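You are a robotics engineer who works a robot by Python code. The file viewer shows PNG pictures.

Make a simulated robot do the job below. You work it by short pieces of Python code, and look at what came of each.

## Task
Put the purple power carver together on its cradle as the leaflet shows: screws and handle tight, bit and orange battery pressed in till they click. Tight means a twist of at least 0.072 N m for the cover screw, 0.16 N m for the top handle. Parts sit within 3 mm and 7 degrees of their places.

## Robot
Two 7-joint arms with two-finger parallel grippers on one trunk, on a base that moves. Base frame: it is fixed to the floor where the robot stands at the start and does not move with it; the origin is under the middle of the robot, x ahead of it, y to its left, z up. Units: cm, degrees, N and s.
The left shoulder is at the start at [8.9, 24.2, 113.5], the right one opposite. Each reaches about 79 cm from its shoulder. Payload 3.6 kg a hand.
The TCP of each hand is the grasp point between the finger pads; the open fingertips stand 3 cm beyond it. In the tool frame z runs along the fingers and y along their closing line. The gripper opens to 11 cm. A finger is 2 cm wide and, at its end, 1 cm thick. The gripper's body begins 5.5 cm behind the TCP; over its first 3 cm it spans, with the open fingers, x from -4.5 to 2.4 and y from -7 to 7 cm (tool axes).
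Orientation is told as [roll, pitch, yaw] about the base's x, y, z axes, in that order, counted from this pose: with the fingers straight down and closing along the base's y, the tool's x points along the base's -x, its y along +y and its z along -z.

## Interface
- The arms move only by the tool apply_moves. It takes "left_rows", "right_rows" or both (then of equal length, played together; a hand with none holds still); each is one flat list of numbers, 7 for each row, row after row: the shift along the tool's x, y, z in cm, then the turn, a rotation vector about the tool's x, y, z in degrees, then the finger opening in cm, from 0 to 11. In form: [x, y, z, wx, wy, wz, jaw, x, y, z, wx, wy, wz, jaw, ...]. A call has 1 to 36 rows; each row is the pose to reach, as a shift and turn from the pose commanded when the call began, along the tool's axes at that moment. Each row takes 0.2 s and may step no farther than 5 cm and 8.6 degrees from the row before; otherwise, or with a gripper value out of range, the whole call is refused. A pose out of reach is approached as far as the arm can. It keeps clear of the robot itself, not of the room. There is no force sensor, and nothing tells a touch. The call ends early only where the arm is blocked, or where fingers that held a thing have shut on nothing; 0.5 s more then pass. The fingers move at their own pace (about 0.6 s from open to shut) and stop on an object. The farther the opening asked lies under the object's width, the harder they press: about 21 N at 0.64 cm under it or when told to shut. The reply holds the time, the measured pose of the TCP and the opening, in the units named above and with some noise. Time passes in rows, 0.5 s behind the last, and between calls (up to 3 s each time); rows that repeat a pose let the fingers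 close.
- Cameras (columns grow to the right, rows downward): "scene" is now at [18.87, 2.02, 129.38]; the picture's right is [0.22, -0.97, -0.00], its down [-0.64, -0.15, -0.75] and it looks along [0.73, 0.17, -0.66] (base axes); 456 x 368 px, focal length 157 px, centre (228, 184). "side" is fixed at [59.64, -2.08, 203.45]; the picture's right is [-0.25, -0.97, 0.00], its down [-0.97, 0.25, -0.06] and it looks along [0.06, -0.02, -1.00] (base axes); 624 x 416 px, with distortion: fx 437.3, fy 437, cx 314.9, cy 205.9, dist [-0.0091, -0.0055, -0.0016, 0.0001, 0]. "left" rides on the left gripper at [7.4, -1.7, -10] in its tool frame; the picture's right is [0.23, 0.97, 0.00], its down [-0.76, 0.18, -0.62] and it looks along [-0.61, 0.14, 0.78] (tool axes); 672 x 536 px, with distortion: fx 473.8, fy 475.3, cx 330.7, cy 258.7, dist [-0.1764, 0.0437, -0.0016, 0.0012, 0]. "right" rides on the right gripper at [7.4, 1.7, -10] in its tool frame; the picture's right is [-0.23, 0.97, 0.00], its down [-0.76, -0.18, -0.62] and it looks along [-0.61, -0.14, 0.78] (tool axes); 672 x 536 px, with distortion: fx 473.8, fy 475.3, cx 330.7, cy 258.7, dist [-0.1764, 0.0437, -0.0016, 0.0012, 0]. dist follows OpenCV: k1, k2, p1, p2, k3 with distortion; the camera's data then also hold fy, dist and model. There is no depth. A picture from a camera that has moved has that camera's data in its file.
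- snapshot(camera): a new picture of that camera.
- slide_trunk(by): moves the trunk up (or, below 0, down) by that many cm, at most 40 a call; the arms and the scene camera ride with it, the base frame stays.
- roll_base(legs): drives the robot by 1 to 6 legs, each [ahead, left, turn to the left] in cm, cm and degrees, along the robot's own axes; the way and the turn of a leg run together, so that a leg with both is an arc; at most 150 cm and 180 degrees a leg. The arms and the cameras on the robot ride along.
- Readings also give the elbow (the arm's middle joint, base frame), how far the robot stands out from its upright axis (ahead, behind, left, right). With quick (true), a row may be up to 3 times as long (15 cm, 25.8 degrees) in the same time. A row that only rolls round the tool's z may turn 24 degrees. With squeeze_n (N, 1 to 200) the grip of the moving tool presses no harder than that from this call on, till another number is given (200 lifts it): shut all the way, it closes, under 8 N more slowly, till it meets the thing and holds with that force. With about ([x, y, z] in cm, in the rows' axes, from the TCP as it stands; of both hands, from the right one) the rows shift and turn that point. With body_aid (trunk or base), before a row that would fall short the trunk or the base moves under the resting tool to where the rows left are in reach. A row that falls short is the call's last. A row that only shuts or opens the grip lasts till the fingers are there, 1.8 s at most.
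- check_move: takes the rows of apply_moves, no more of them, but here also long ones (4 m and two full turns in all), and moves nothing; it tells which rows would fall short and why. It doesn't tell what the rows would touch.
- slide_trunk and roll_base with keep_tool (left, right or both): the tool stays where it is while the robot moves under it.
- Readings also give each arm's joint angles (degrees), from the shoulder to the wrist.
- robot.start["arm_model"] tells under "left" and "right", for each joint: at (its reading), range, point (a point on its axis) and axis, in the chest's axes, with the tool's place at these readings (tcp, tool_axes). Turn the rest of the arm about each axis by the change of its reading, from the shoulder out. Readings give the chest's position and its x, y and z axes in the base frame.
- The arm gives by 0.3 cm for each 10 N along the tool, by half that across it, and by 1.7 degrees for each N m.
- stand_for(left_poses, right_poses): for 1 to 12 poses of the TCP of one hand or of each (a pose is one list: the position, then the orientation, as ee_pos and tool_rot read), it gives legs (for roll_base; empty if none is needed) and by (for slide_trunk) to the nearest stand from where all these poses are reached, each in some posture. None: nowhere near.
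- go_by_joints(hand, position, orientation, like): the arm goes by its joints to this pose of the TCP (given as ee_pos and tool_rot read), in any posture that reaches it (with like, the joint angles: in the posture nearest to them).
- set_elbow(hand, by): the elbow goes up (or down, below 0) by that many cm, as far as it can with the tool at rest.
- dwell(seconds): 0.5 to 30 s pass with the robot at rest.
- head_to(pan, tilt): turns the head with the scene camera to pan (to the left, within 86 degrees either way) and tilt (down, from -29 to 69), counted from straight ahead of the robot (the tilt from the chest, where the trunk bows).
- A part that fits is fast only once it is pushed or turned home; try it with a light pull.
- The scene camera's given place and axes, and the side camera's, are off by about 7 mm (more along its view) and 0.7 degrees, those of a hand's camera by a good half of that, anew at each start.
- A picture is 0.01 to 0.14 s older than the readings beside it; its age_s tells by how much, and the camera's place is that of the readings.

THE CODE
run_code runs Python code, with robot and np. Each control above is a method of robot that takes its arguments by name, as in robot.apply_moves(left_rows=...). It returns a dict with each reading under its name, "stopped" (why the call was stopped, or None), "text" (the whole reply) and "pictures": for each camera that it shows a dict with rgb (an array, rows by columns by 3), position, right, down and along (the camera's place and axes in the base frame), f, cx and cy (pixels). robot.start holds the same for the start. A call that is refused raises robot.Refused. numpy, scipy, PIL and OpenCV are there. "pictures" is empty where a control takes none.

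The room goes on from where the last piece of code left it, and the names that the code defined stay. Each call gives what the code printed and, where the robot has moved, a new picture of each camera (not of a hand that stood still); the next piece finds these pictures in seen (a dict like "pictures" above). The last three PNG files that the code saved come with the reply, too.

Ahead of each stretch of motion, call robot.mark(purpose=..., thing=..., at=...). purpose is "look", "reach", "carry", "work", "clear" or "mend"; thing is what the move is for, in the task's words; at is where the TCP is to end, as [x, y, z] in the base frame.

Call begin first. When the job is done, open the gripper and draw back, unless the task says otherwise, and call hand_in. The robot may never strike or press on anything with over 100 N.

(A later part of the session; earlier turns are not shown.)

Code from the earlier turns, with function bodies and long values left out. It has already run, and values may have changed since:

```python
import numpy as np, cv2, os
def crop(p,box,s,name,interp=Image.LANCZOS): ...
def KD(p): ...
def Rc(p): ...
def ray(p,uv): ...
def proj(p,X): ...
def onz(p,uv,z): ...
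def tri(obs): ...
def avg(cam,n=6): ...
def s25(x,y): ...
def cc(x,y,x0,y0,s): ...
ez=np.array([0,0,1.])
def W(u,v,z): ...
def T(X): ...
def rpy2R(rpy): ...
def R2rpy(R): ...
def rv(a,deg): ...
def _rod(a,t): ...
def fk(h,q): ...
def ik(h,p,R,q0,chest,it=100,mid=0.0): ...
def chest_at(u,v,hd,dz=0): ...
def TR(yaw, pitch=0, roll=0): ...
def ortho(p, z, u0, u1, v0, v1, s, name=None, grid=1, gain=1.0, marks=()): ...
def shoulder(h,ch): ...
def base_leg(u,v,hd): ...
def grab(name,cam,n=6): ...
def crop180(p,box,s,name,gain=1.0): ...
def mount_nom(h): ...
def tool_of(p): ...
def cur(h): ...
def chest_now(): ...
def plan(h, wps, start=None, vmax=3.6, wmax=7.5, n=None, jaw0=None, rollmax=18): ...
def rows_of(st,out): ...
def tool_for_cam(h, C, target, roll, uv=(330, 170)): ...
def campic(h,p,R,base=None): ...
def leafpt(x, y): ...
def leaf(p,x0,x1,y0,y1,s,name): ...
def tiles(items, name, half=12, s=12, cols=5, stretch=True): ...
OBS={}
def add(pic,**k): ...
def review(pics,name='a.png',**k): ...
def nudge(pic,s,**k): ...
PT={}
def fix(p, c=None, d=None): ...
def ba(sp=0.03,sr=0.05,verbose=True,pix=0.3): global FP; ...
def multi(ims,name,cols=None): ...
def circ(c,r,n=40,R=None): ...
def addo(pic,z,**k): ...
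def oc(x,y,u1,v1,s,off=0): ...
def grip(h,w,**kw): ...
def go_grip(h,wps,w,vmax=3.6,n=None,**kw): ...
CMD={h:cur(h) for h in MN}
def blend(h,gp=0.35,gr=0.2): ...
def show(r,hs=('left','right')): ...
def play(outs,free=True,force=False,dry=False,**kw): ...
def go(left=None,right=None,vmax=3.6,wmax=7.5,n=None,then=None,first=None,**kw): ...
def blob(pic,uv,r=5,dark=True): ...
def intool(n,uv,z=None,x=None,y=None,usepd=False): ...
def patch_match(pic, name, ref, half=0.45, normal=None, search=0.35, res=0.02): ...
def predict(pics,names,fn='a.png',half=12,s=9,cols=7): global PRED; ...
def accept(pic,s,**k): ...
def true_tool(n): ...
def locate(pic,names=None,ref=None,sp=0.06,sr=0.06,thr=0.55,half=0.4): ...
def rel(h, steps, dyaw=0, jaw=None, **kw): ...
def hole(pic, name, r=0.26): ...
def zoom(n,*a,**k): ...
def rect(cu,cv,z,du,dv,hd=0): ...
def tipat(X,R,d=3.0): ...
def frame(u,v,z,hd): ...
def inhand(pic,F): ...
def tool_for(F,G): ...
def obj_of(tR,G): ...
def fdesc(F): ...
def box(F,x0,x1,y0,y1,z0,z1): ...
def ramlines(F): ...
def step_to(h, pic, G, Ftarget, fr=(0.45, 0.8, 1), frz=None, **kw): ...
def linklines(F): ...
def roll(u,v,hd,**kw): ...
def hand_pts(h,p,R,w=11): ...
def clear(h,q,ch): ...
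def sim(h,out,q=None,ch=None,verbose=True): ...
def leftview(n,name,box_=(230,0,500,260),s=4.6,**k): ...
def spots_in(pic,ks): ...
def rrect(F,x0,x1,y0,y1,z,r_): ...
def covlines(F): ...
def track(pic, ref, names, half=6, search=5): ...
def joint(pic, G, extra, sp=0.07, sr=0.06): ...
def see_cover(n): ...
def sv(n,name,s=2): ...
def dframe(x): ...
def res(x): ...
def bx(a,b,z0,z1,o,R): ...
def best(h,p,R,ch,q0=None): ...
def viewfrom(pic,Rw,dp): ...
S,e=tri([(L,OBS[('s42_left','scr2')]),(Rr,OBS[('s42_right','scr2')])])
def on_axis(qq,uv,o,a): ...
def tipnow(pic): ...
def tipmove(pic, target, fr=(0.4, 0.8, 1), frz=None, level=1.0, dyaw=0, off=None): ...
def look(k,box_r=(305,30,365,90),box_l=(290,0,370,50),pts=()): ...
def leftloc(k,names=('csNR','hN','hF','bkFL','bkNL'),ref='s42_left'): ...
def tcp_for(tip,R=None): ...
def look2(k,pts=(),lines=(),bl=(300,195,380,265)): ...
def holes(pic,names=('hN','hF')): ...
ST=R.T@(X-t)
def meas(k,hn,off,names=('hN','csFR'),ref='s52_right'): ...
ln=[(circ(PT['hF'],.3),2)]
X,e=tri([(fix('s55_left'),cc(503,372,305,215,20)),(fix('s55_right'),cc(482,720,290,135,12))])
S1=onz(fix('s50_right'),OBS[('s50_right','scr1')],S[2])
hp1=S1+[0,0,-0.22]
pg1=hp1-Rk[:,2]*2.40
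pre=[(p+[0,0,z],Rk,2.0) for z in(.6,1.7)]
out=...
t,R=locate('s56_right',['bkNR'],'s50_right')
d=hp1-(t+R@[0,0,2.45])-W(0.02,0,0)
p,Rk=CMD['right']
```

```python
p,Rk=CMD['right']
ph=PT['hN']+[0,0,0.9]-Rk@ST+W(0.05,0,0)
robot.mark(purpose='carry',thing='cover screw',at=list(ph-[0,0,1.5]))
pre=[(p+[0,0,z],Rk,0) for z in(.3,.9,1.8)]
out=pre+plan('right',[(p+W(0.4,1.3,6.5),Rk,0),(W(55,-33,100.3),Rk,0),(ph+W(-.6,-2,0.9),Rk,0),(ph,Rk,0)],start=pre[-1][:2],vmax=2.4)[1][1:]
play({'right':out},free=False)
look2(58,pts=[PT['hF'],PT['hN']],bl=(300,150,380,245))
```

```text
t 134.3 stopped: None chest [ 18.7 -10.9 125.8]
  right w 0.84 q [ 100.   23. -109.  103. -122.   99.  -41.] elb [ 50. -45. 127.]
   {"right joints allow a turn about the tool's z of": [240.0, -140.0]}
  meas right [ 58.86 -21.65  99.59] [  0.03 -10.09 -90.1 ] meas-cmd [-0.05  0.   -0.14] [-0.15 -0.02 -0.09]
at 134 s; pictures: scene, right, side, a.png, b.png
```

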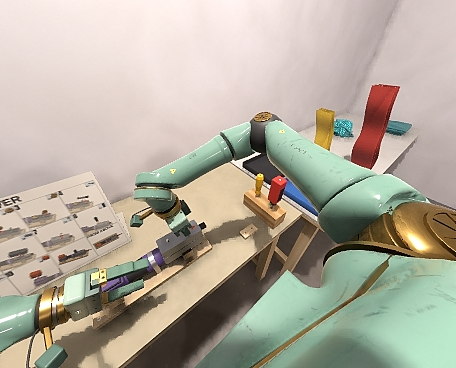

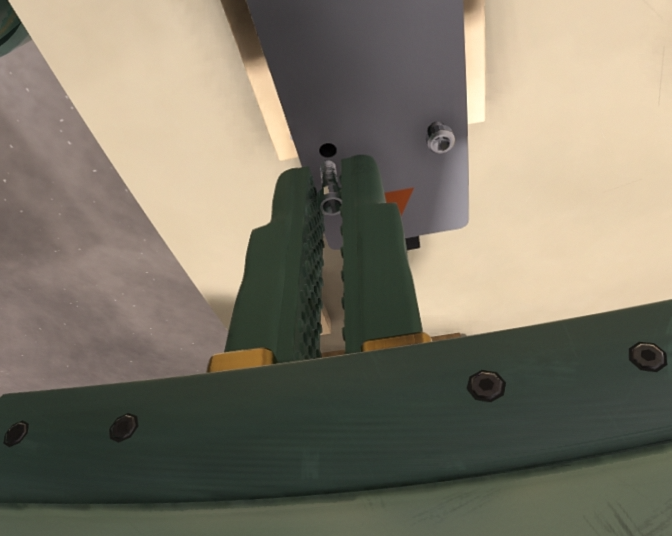

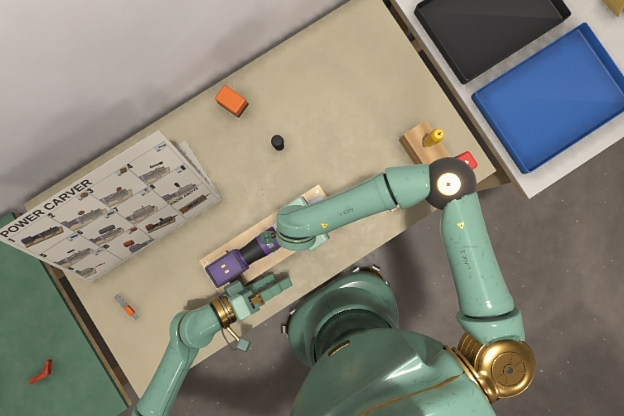

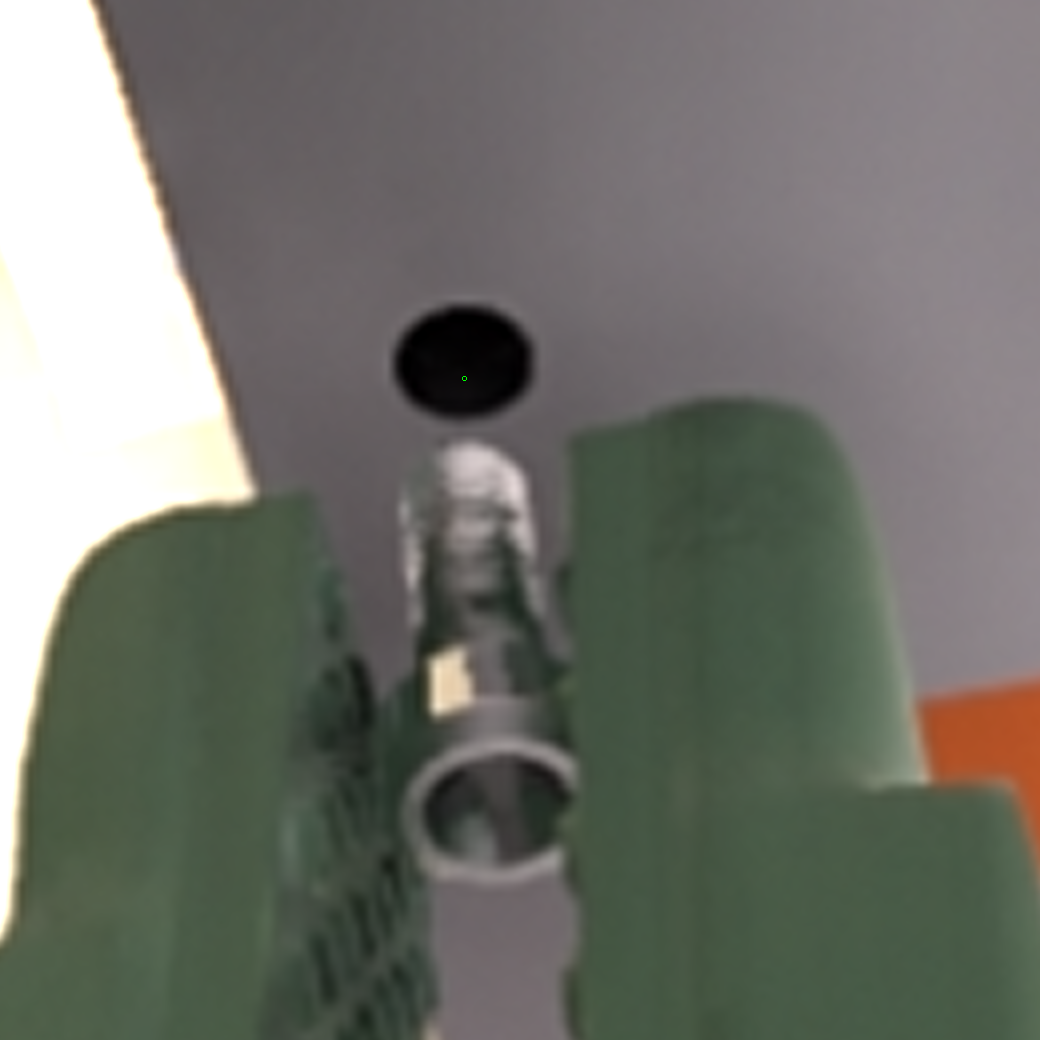

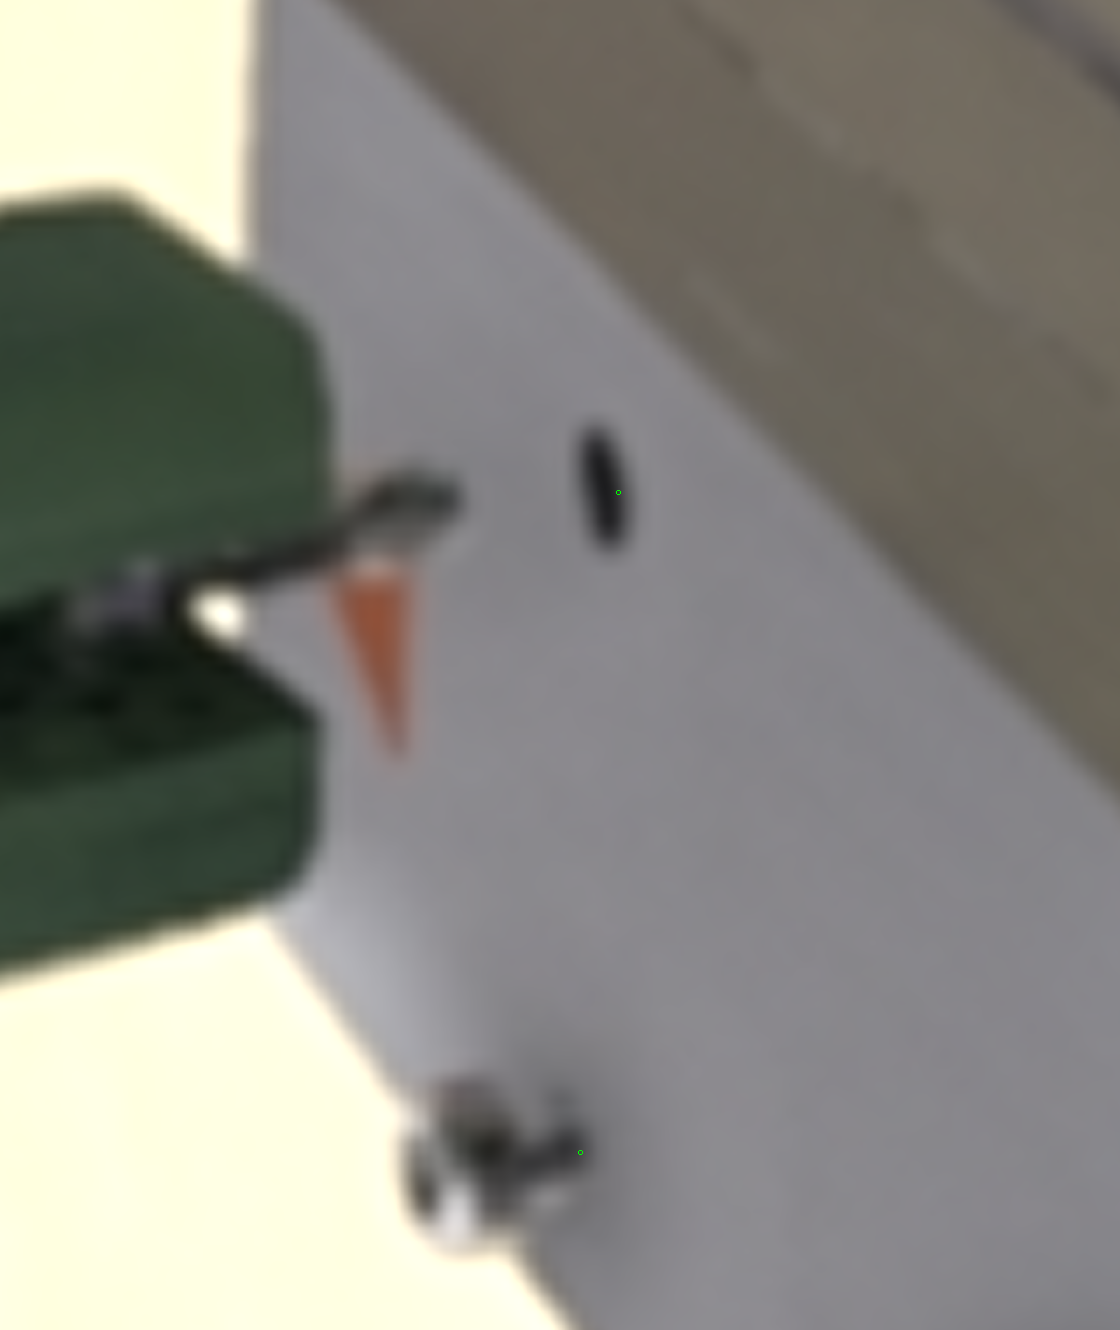

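```python
holes('s58_right',('hN',)); locate('s58_right'); L58=leftloc(58,('csNR','hN','bkFL')); R58=fix('s58_right')
X,e=tri([(L58,cc(443,503,300,150,14)),(R58,cc(468,493,270,105,8))]); print('tip',T(X),e,T(X-PT['hN']))
t,R=true_tool('s58_right'); ST2=R.T@(X-t); print(ST2,ST)
zoom('s58_right',(370,100,490,260),7,'a.png',gain=1.4,pts=[PT['sF']])
```

```text
located s58_right [ 58.857 -21.696  99.632] [  0.03 -10.1  -90.1 ] res {'hN': 0.0}
  located s58_left [ 51.633  -5.733 102.238] [-67.87  -8.67  -8.3 ] res {'csNR': 0.4, 'hN': 0.3, 'bkFL': 0.2}
tip [ 58.806 -22.114  95.661] [array([0.1, 0.1]), array([-0.1,  0.1])] [-0.02  -0.053  0.825]
[ 0.285 -0.052  3.982] [ 0.282 -0.038  4.004]
at 134 s; pictures: a.png
```

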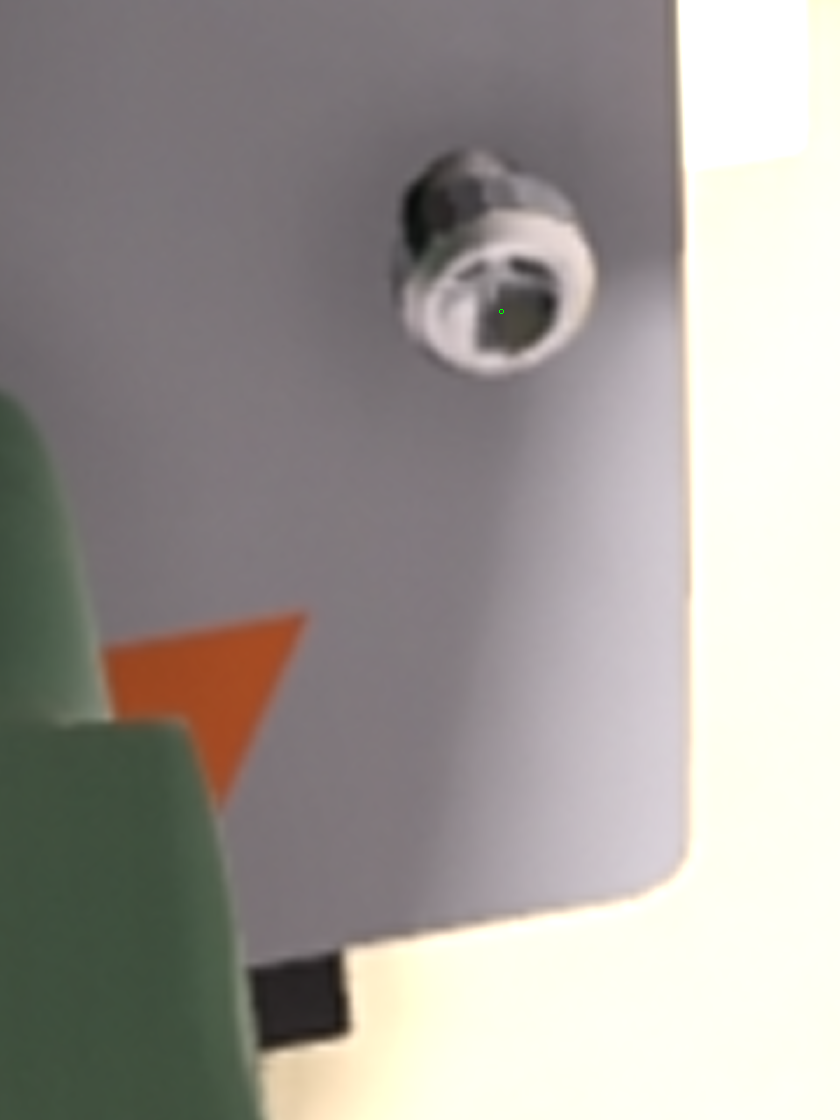

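```python
add('s58_right',triF=cc(310,610,370,100,7),sF=cc(499,306,370,100,7)); PT['triF']=onz(R58,OBS[('s58_right','triF')],94.86); PT['sF']=onz(R58,OBS[('s58_right','sF')],PT['sF'][2]); print(T(PT['triF']),T(PT['sF']))
tipmove('s58_right',PT['hN']+W(-0.02,0.0,0.2),fr=(.7,1,1),frz=(.4,.8,1),level=0,off=ST2)
look2(59); X=meas(59,'hN',ST2,('triF','sF'),'s58_right'); leftloc(59,('csNR','bkFL'))
ln=[(circ(X,.25),1),(circ(PT['hN'],.3),2)]
zoom('s59_right',(300,135,370,220),12,'a.png',gain=1.6,lines=ln); zoom('s59_left',(315,168,360,203),22,'b.png',gain=1.2,lines=ln)
```

```text
[ 61.549 -24.398  94.86 ] [ 62.53  -22.095  95.628]
  tip step [-0.     0.053 -0.625] level [ 0.  0. -0.]
t 135.4 stopped: None chest [ 18.7 -10.9 125.8]
  right w 0.84 q [  99.   23. -109.  102. -122.   98.  -41.] elb [ 51. -44. 127.]
   {"right joints allow a turn about the tool's z of": [240.0, -140.0]}
  meas right [ 58.93 -21.67  99.08] [  0.07 -10.18 -90.  ] meas-cmd [ 0.01 -0.07 -0.03] [-0.25 -0.05  0.02]
  located s59_right [ 58.871 -21.624  99.07 ] [  0.06 -10.17 -90.02] res {'triF': 0.3, 'sF': 0.2}
  tip-hole [-0.003  0.013  0.264]
  located s59_left [ 51.629  -5.739 102.24 ] [-67.86  -8.68  -8.3 ] res {'csNR': 0.3, 'bkFL': 0.4}
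at 135 s; pictures: scene, right, side, a.png, b.png
```

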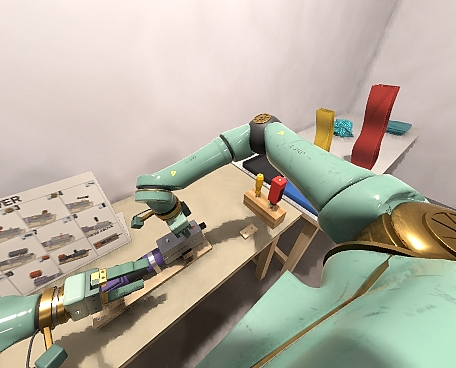

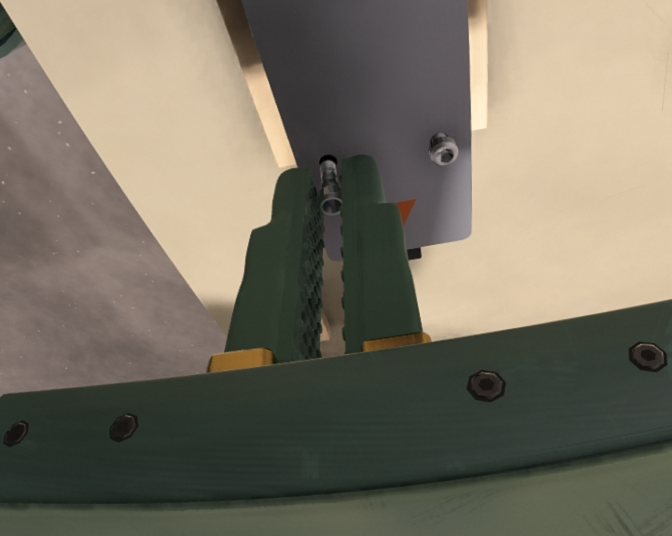

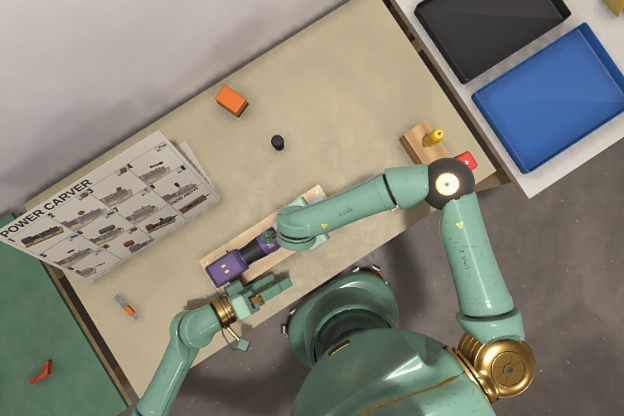

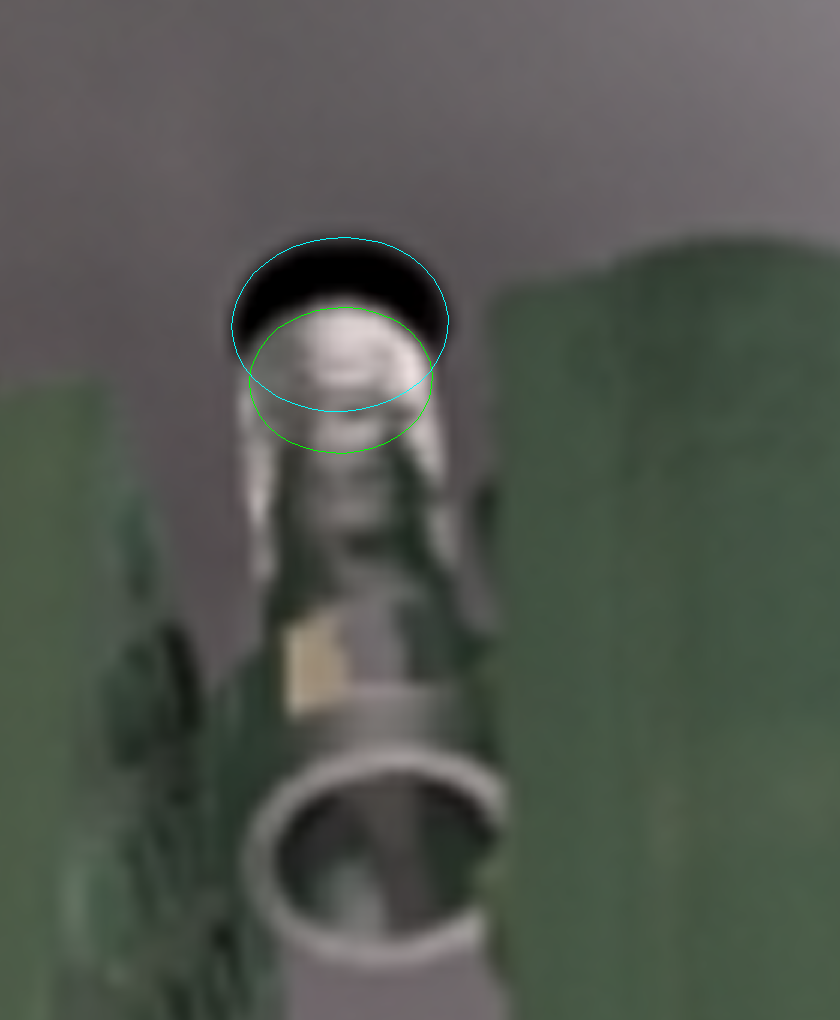

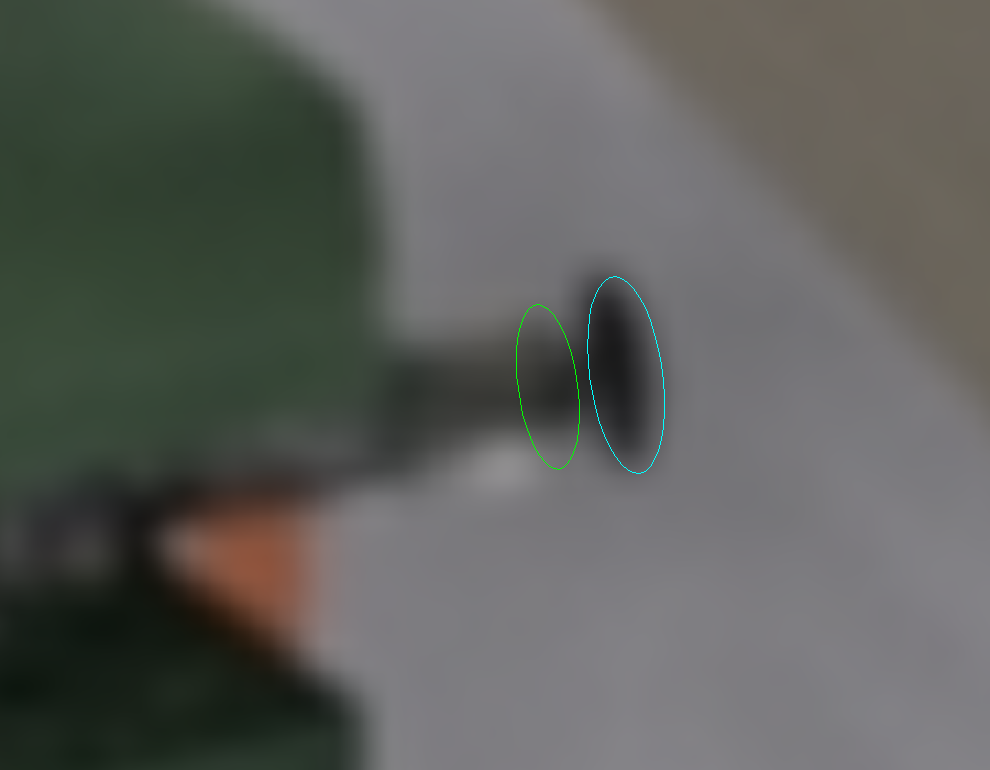

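```python
rel('right',[(0,0,-.2),(-.005,0,-.45),(-.01,0,-.7),(-.02,0,-.9)])
look2(60); X=meas(60,'hN',ST2,('triF','sF'),'s58_right')
add('s59_right',hd=cc(390,858,300,135,12)); track('s60_right','s59_right',['hd'],half=12,search=8); dh=OBS[('s60_right','hd')]-OBS[('s59_right','hd')]; print('head shift px',dh)
if np.linalg.norm(dh)<2 and X[2]-PT['hN'][2]<-0.5:
    rel('right',[(0,0,0)],jaw=2.0); look2(61); meas(61,'hN',ST2,('sF',),'s58_right'); leftloc(61,('csNR','bkFL'))
    ln=[(circ(PT['hN'],.3),2)]
    zoom('s61_right',(290,135,380,220),12,'a.png',gain=1.6,lines=ln); zoom('s61_left',(305,165,360,205),20,'b.png',gain=1.3,lines=ln)
```

```text
t 136.8 stopped: None chest [ 18.7 -10.9 125.8]
  right w 0.85 q [  99.   23. -110.  102. -123.   98.  -40.] elb [ 51. -45. 126.]
   {"right joints allow a turn about the tool's z of": [240.0, -140.0]}
  meas right [ 58.9  -21.59  98.33] [  0.27 -10.14 -90.15] meas-cmd [0.   0.   0.13] [-0.2  -0.25 -0.1 ]
  located s60_right [ 58.79  -21.575  98.319] [  0.26 -10.14 -90.16] res {'triF': 0.0, 'sF': 0.0}
  tip-hole [-0.071  0.065 -0.487]
  lost hd 0.36
Traceback (most recent call last):
  File "code123", line 3, in <module>
    add('s59_right',hd=cc(390,858,300,135,12)); track('s60_right','s59_right',['hd'],half=12,search=8); dh=OBS[('s60_right','hd')]-OBS[('s59_right','hd')]; print('head shift px',dh)
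                                                                                                           ~~~^^^^^^^^^^^^^^^^^^^^
KeyError: ('s60_right', 'hd')
at 137 s; pictures: scene, right, side, a.png, b.png
```

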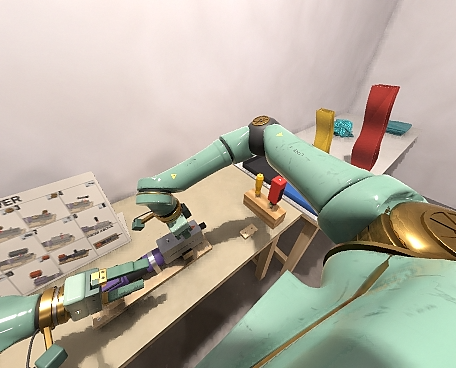

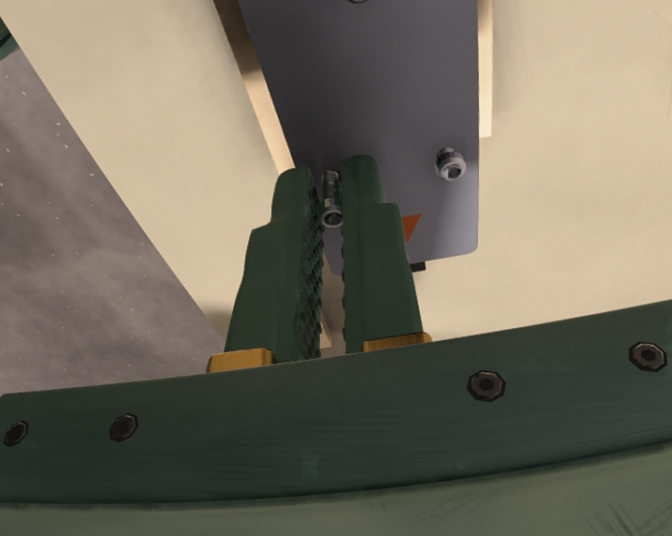

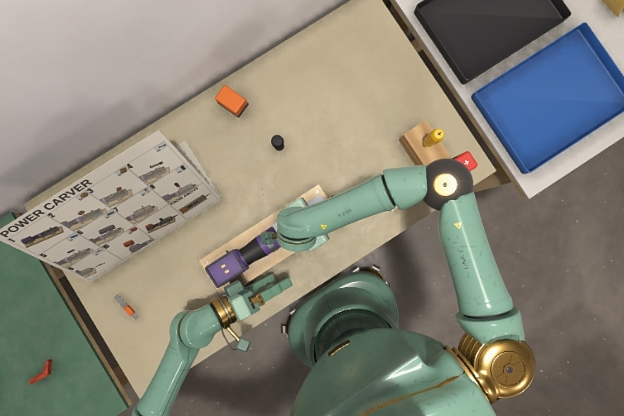

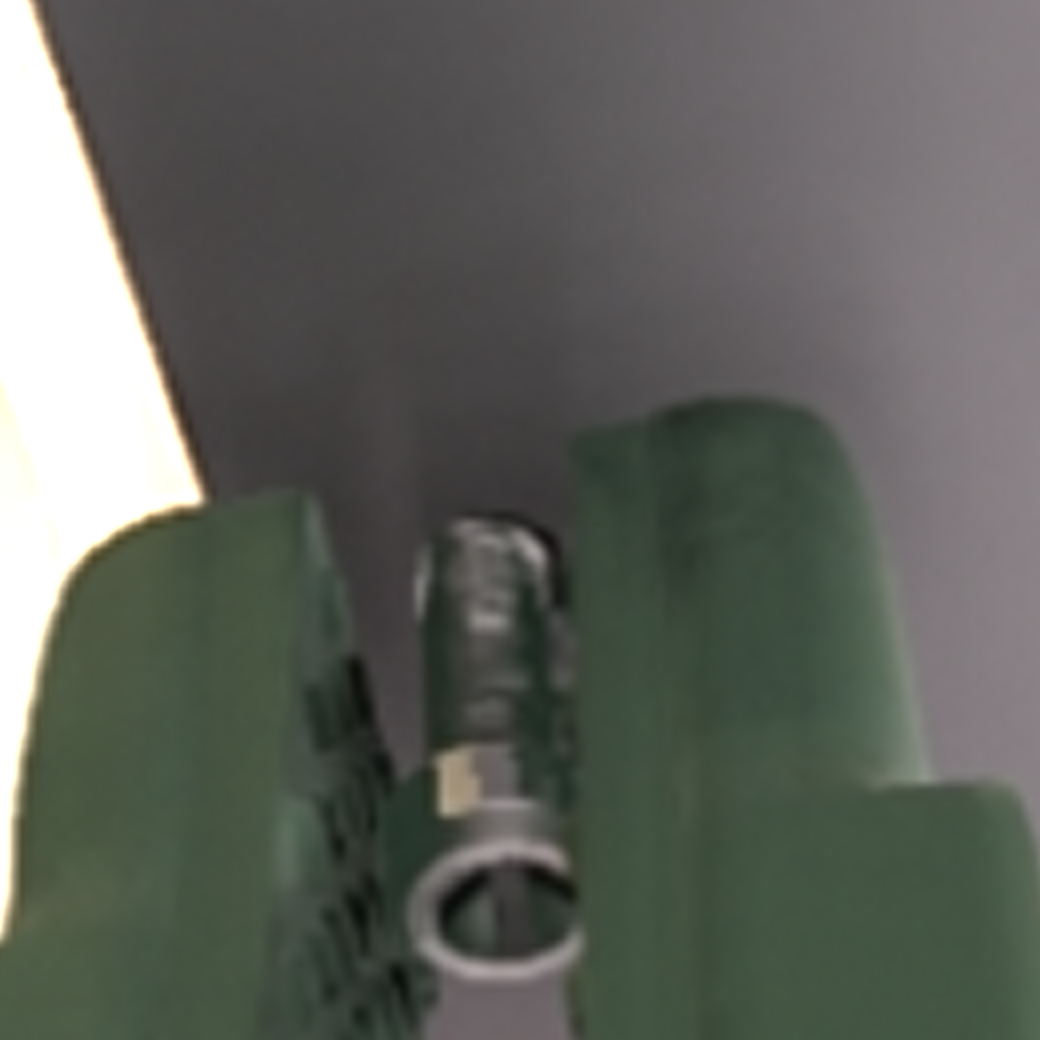

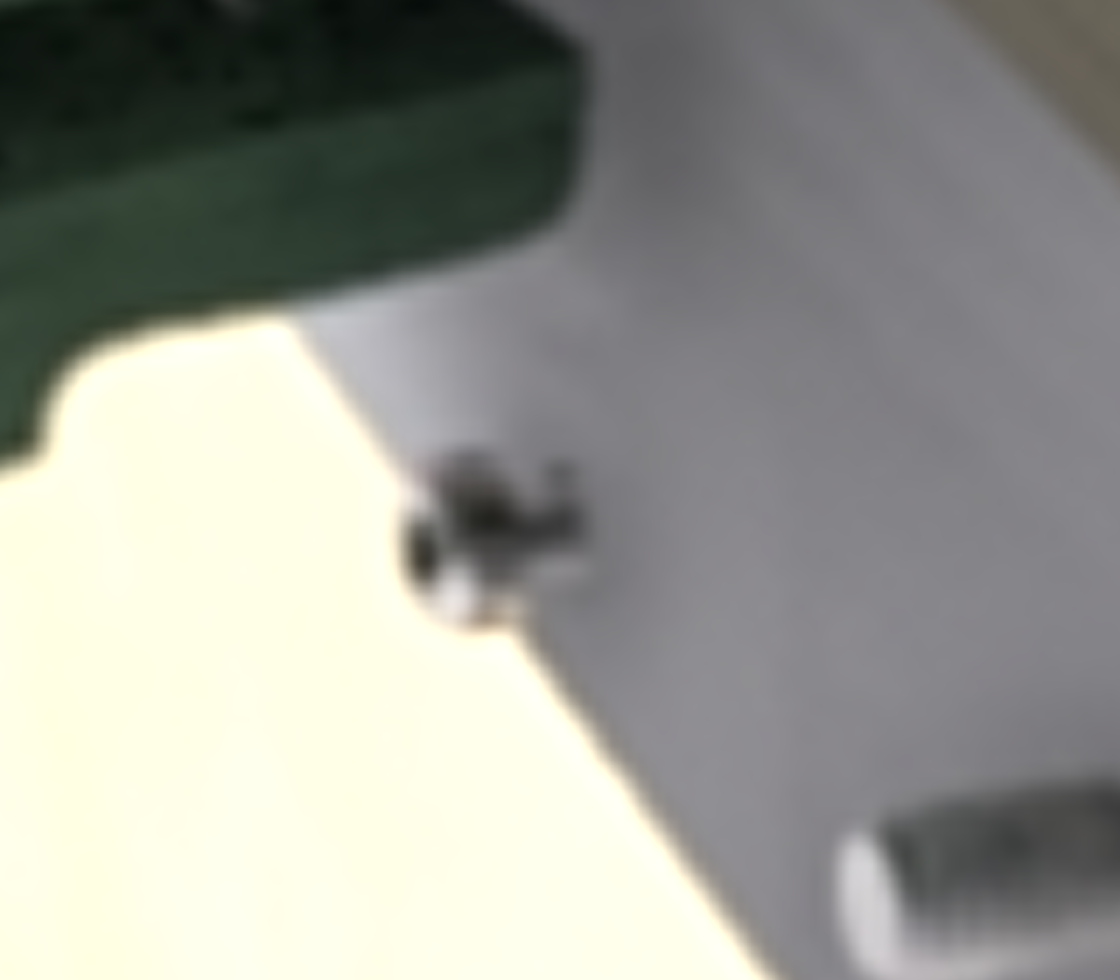

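```python
R60=fix('s60_right'); L60=leftloc(60,('csNR','bkFL')); t,R=true_tool('s60_right')
# length from the earlier picture, with the screw taken as upright
R58=fix('s58_right'); X58=true_tool('s58_right')[0]+true_tool('s58_right')[1]@ST2
H58=on_axis(R58,cc(497,811,270,105,8),X58,ez); LEN=H58[2]-X58[2]; print('len',LEN,T(H58-X58))
for zt in (94.84,94.80):
    Xt=onz(R60,cc(484,571,270,105,8),zt); Hh=onz(R60,cc(498,908,270,105,8),zt+LEN); print(T(Xt-PT['hN']),T(Hh-Xt),R.T@(Xt-t))
ln=[(circ(Xt,.25),1),(circ(PT['hN'],.3),2),(circ(Hh,.33),3)]
zoom('s60_right',(300,150,370,235),12,'a.png',gain=1.9,lines=ln); zoom('s60_left',(295,160,360,215),18,'b.png',gain=1.6,lines=ln)
```

```text
located s60_left [ 51.597  -5.74  102.248] [-67.87  -8.7   -8.3 ] res {'csNR': 0.2, 'bkFL': 0.3}
len 1.9211956822061325 [ 0.051 -0.009  1.921]
[-0.023  0.047  0.004] [-0.025 -0.016  1.921] [ 0.181 -0.003  3.502]
[-0.029  0.015 -0.036] [-0.027 -0.022  1.921] [ 0.156 -0.009  3.547]
at 137 s; pictures: a.png, b.png
```

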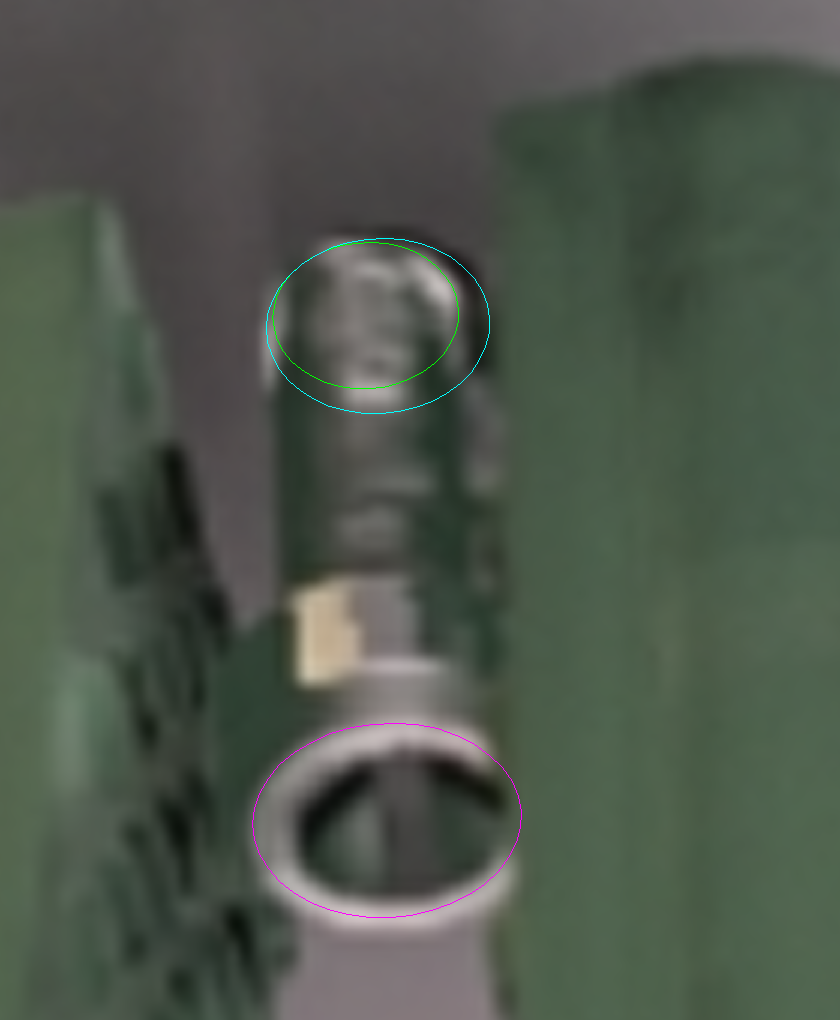

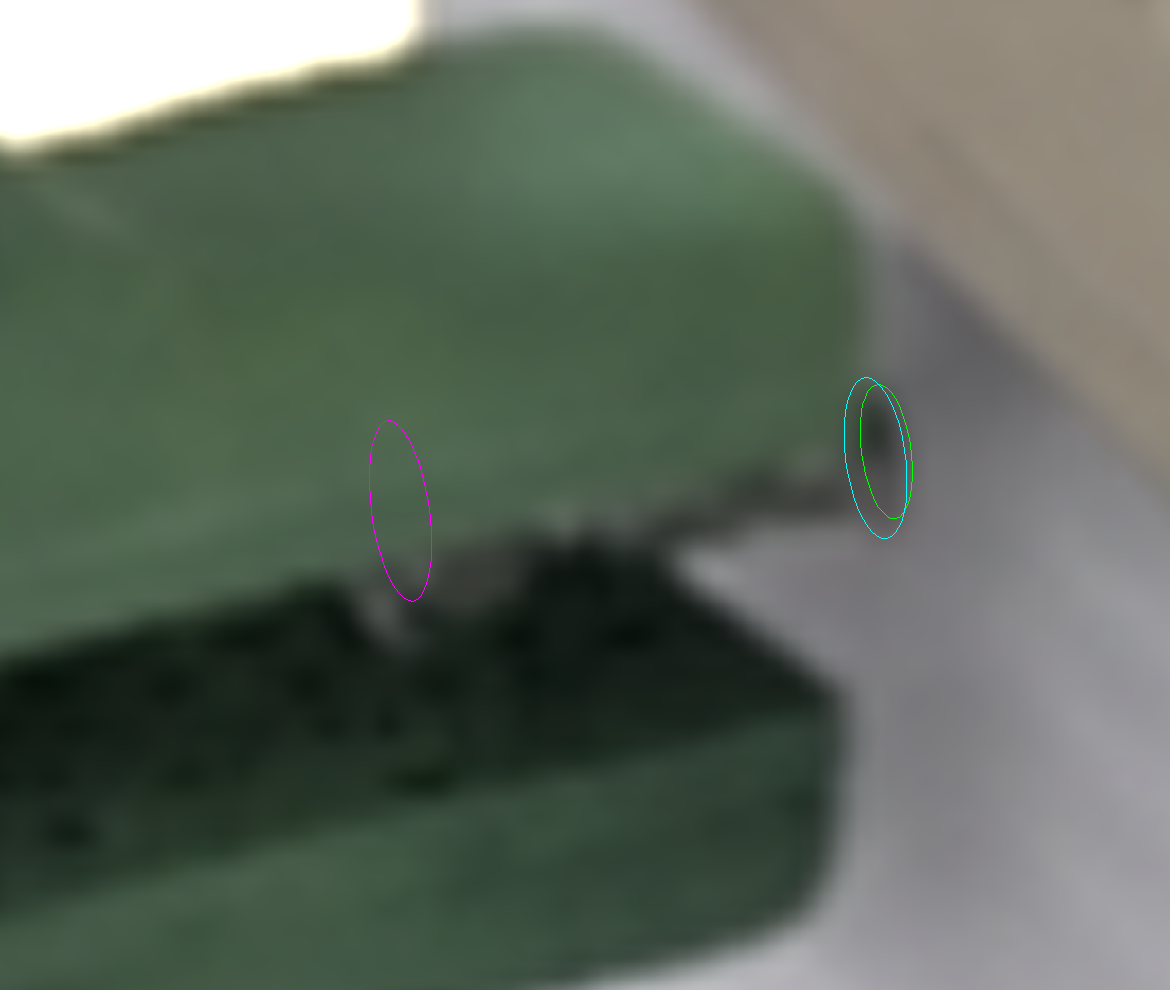

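```python
ST3=R.T@(onz(R60,cc(484,571,270,105,8),94.84)-t)
robot.mark(purpose='mend',thing='cover screw',at=list(CMD['right'][0]-[0,0,0.2]))
rel('right',[(.005,-.005,.12),(.01,-.015,.22)])
look2(61); X=meas(61,'hN',ST3,('triF','sF'),'s58_right')
ln=[(circ(X,.25),1),(circ(PT['hN'],.3),2)]
multi([zoom('s61_right',(312,160,352,232),14,None,gain=2.2,lines=l) for l in(ln,())],'a.png',2)
```

```text
t 137.3 stopped: None chest [ 18.7 -10.9 125.8]
  right w 0.84 q [  99.   23. -110.  102. -123.   98.  -40.] elb [ 51. -45. 126.]
   {"right joints allow a turn about the tool's z of": [240.0, -140.0]}
  meas right [ 58.9  -21.59  98.33] [  0.19 -10.16 -90.15] meas-cmd [ 0.    0.02 -0.09] [-0.23 -0.17 -0.11]
  located s61_right [ 58.798 -21.575  98.315] [  0.17 -10.16 -90.16] res {'triF': 0.0, 'sF': 0.0}
  tip-hole [-0.021  0.046  0.001]
at 137 s; pictures: scene, side, b.png, a.png
```

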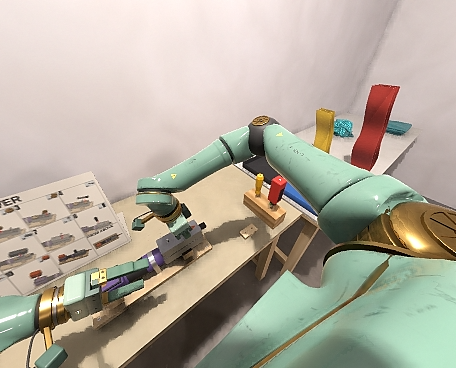

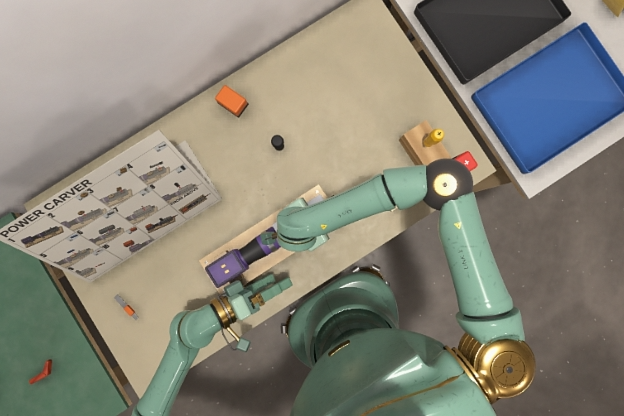

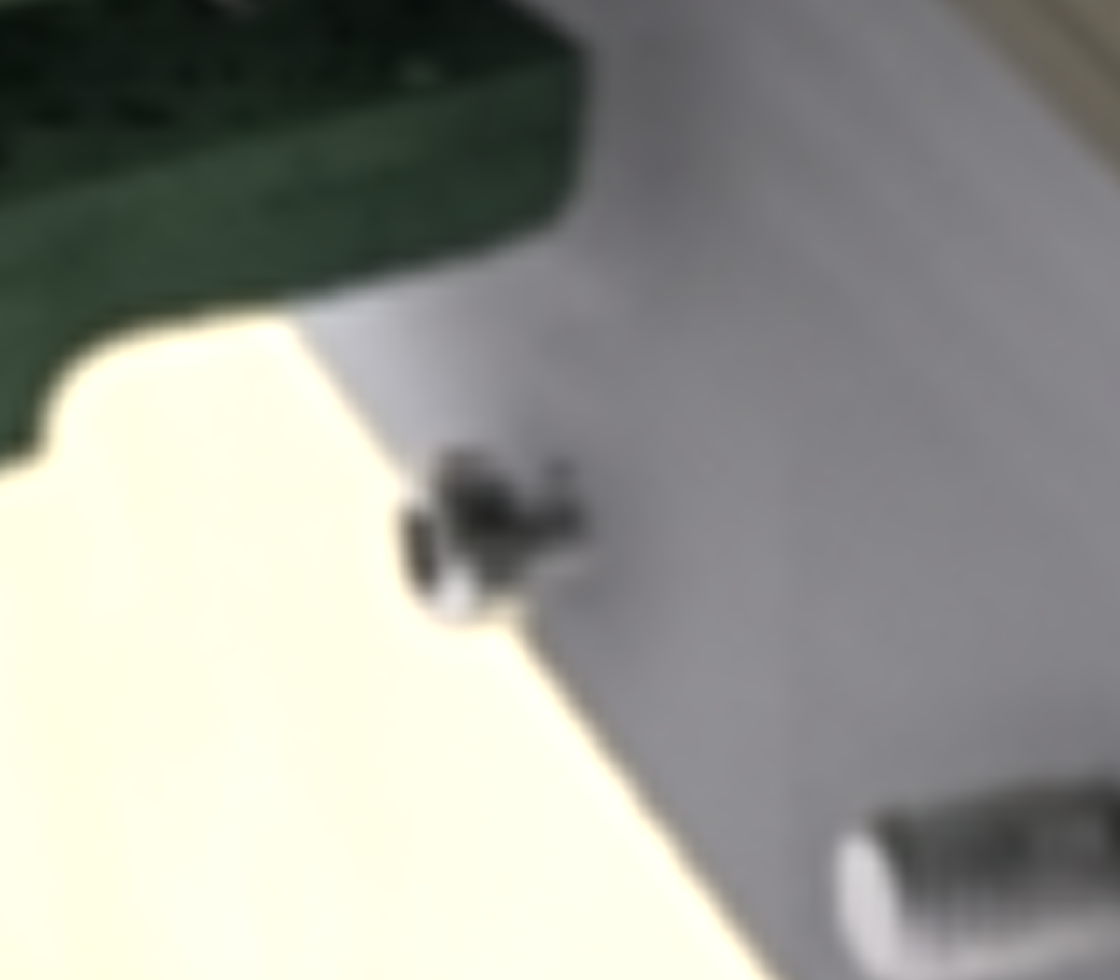

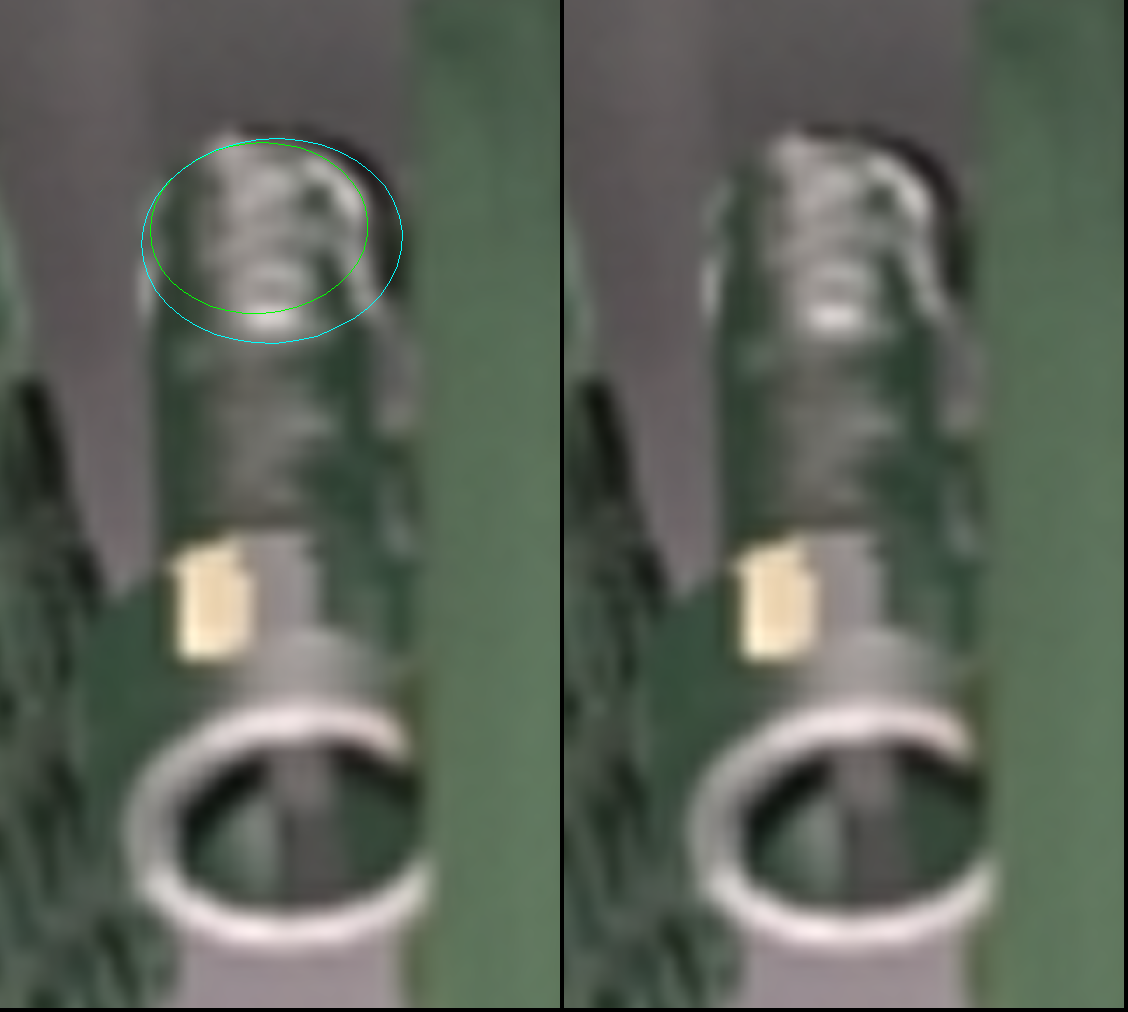

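```python
rel('right',[(.01,-.01,.08),(.03,-.035,.13),(.04,-.05,.15)])
look2(62); X=meas(62,'hN',ST3,('triF','sF'),'s58_right')
ln=[(circ(X,.25),1),(circ(PT['hN'],.3),2)]
multi([zoom('s62_right',(312,160,352,232),14,None,gain=2.2,lines=l) for l in(ln,())],'a.png',2)
```

```text
t 138.0 stopped: None chest [ 18.7 -10.9 125.8]
  right w 0.84 q [  99.   23. -110.  102. -123.   98.  -40.] elb [ 51. -44. 126.]
   {"right joints allow a turn about the tool's z of": [240.0, -140.0]}
  meas right [ 58.88 -21.67  98.52] [  0.15 -10.15 -90.09] meas-cmd [-0.06 -0.01 -0.05] [-0.21 -0.13 -0.06]
  located s62_right [ 58.821 -21.62   98.464] [  0.14 -10.12 -90.1 ] res {'triF': 0.2, 'sF': 0.1}
  tip-hole [0.    0.003 0.149]
at 138 s; pictures: scene, side, b.png, a.png
```

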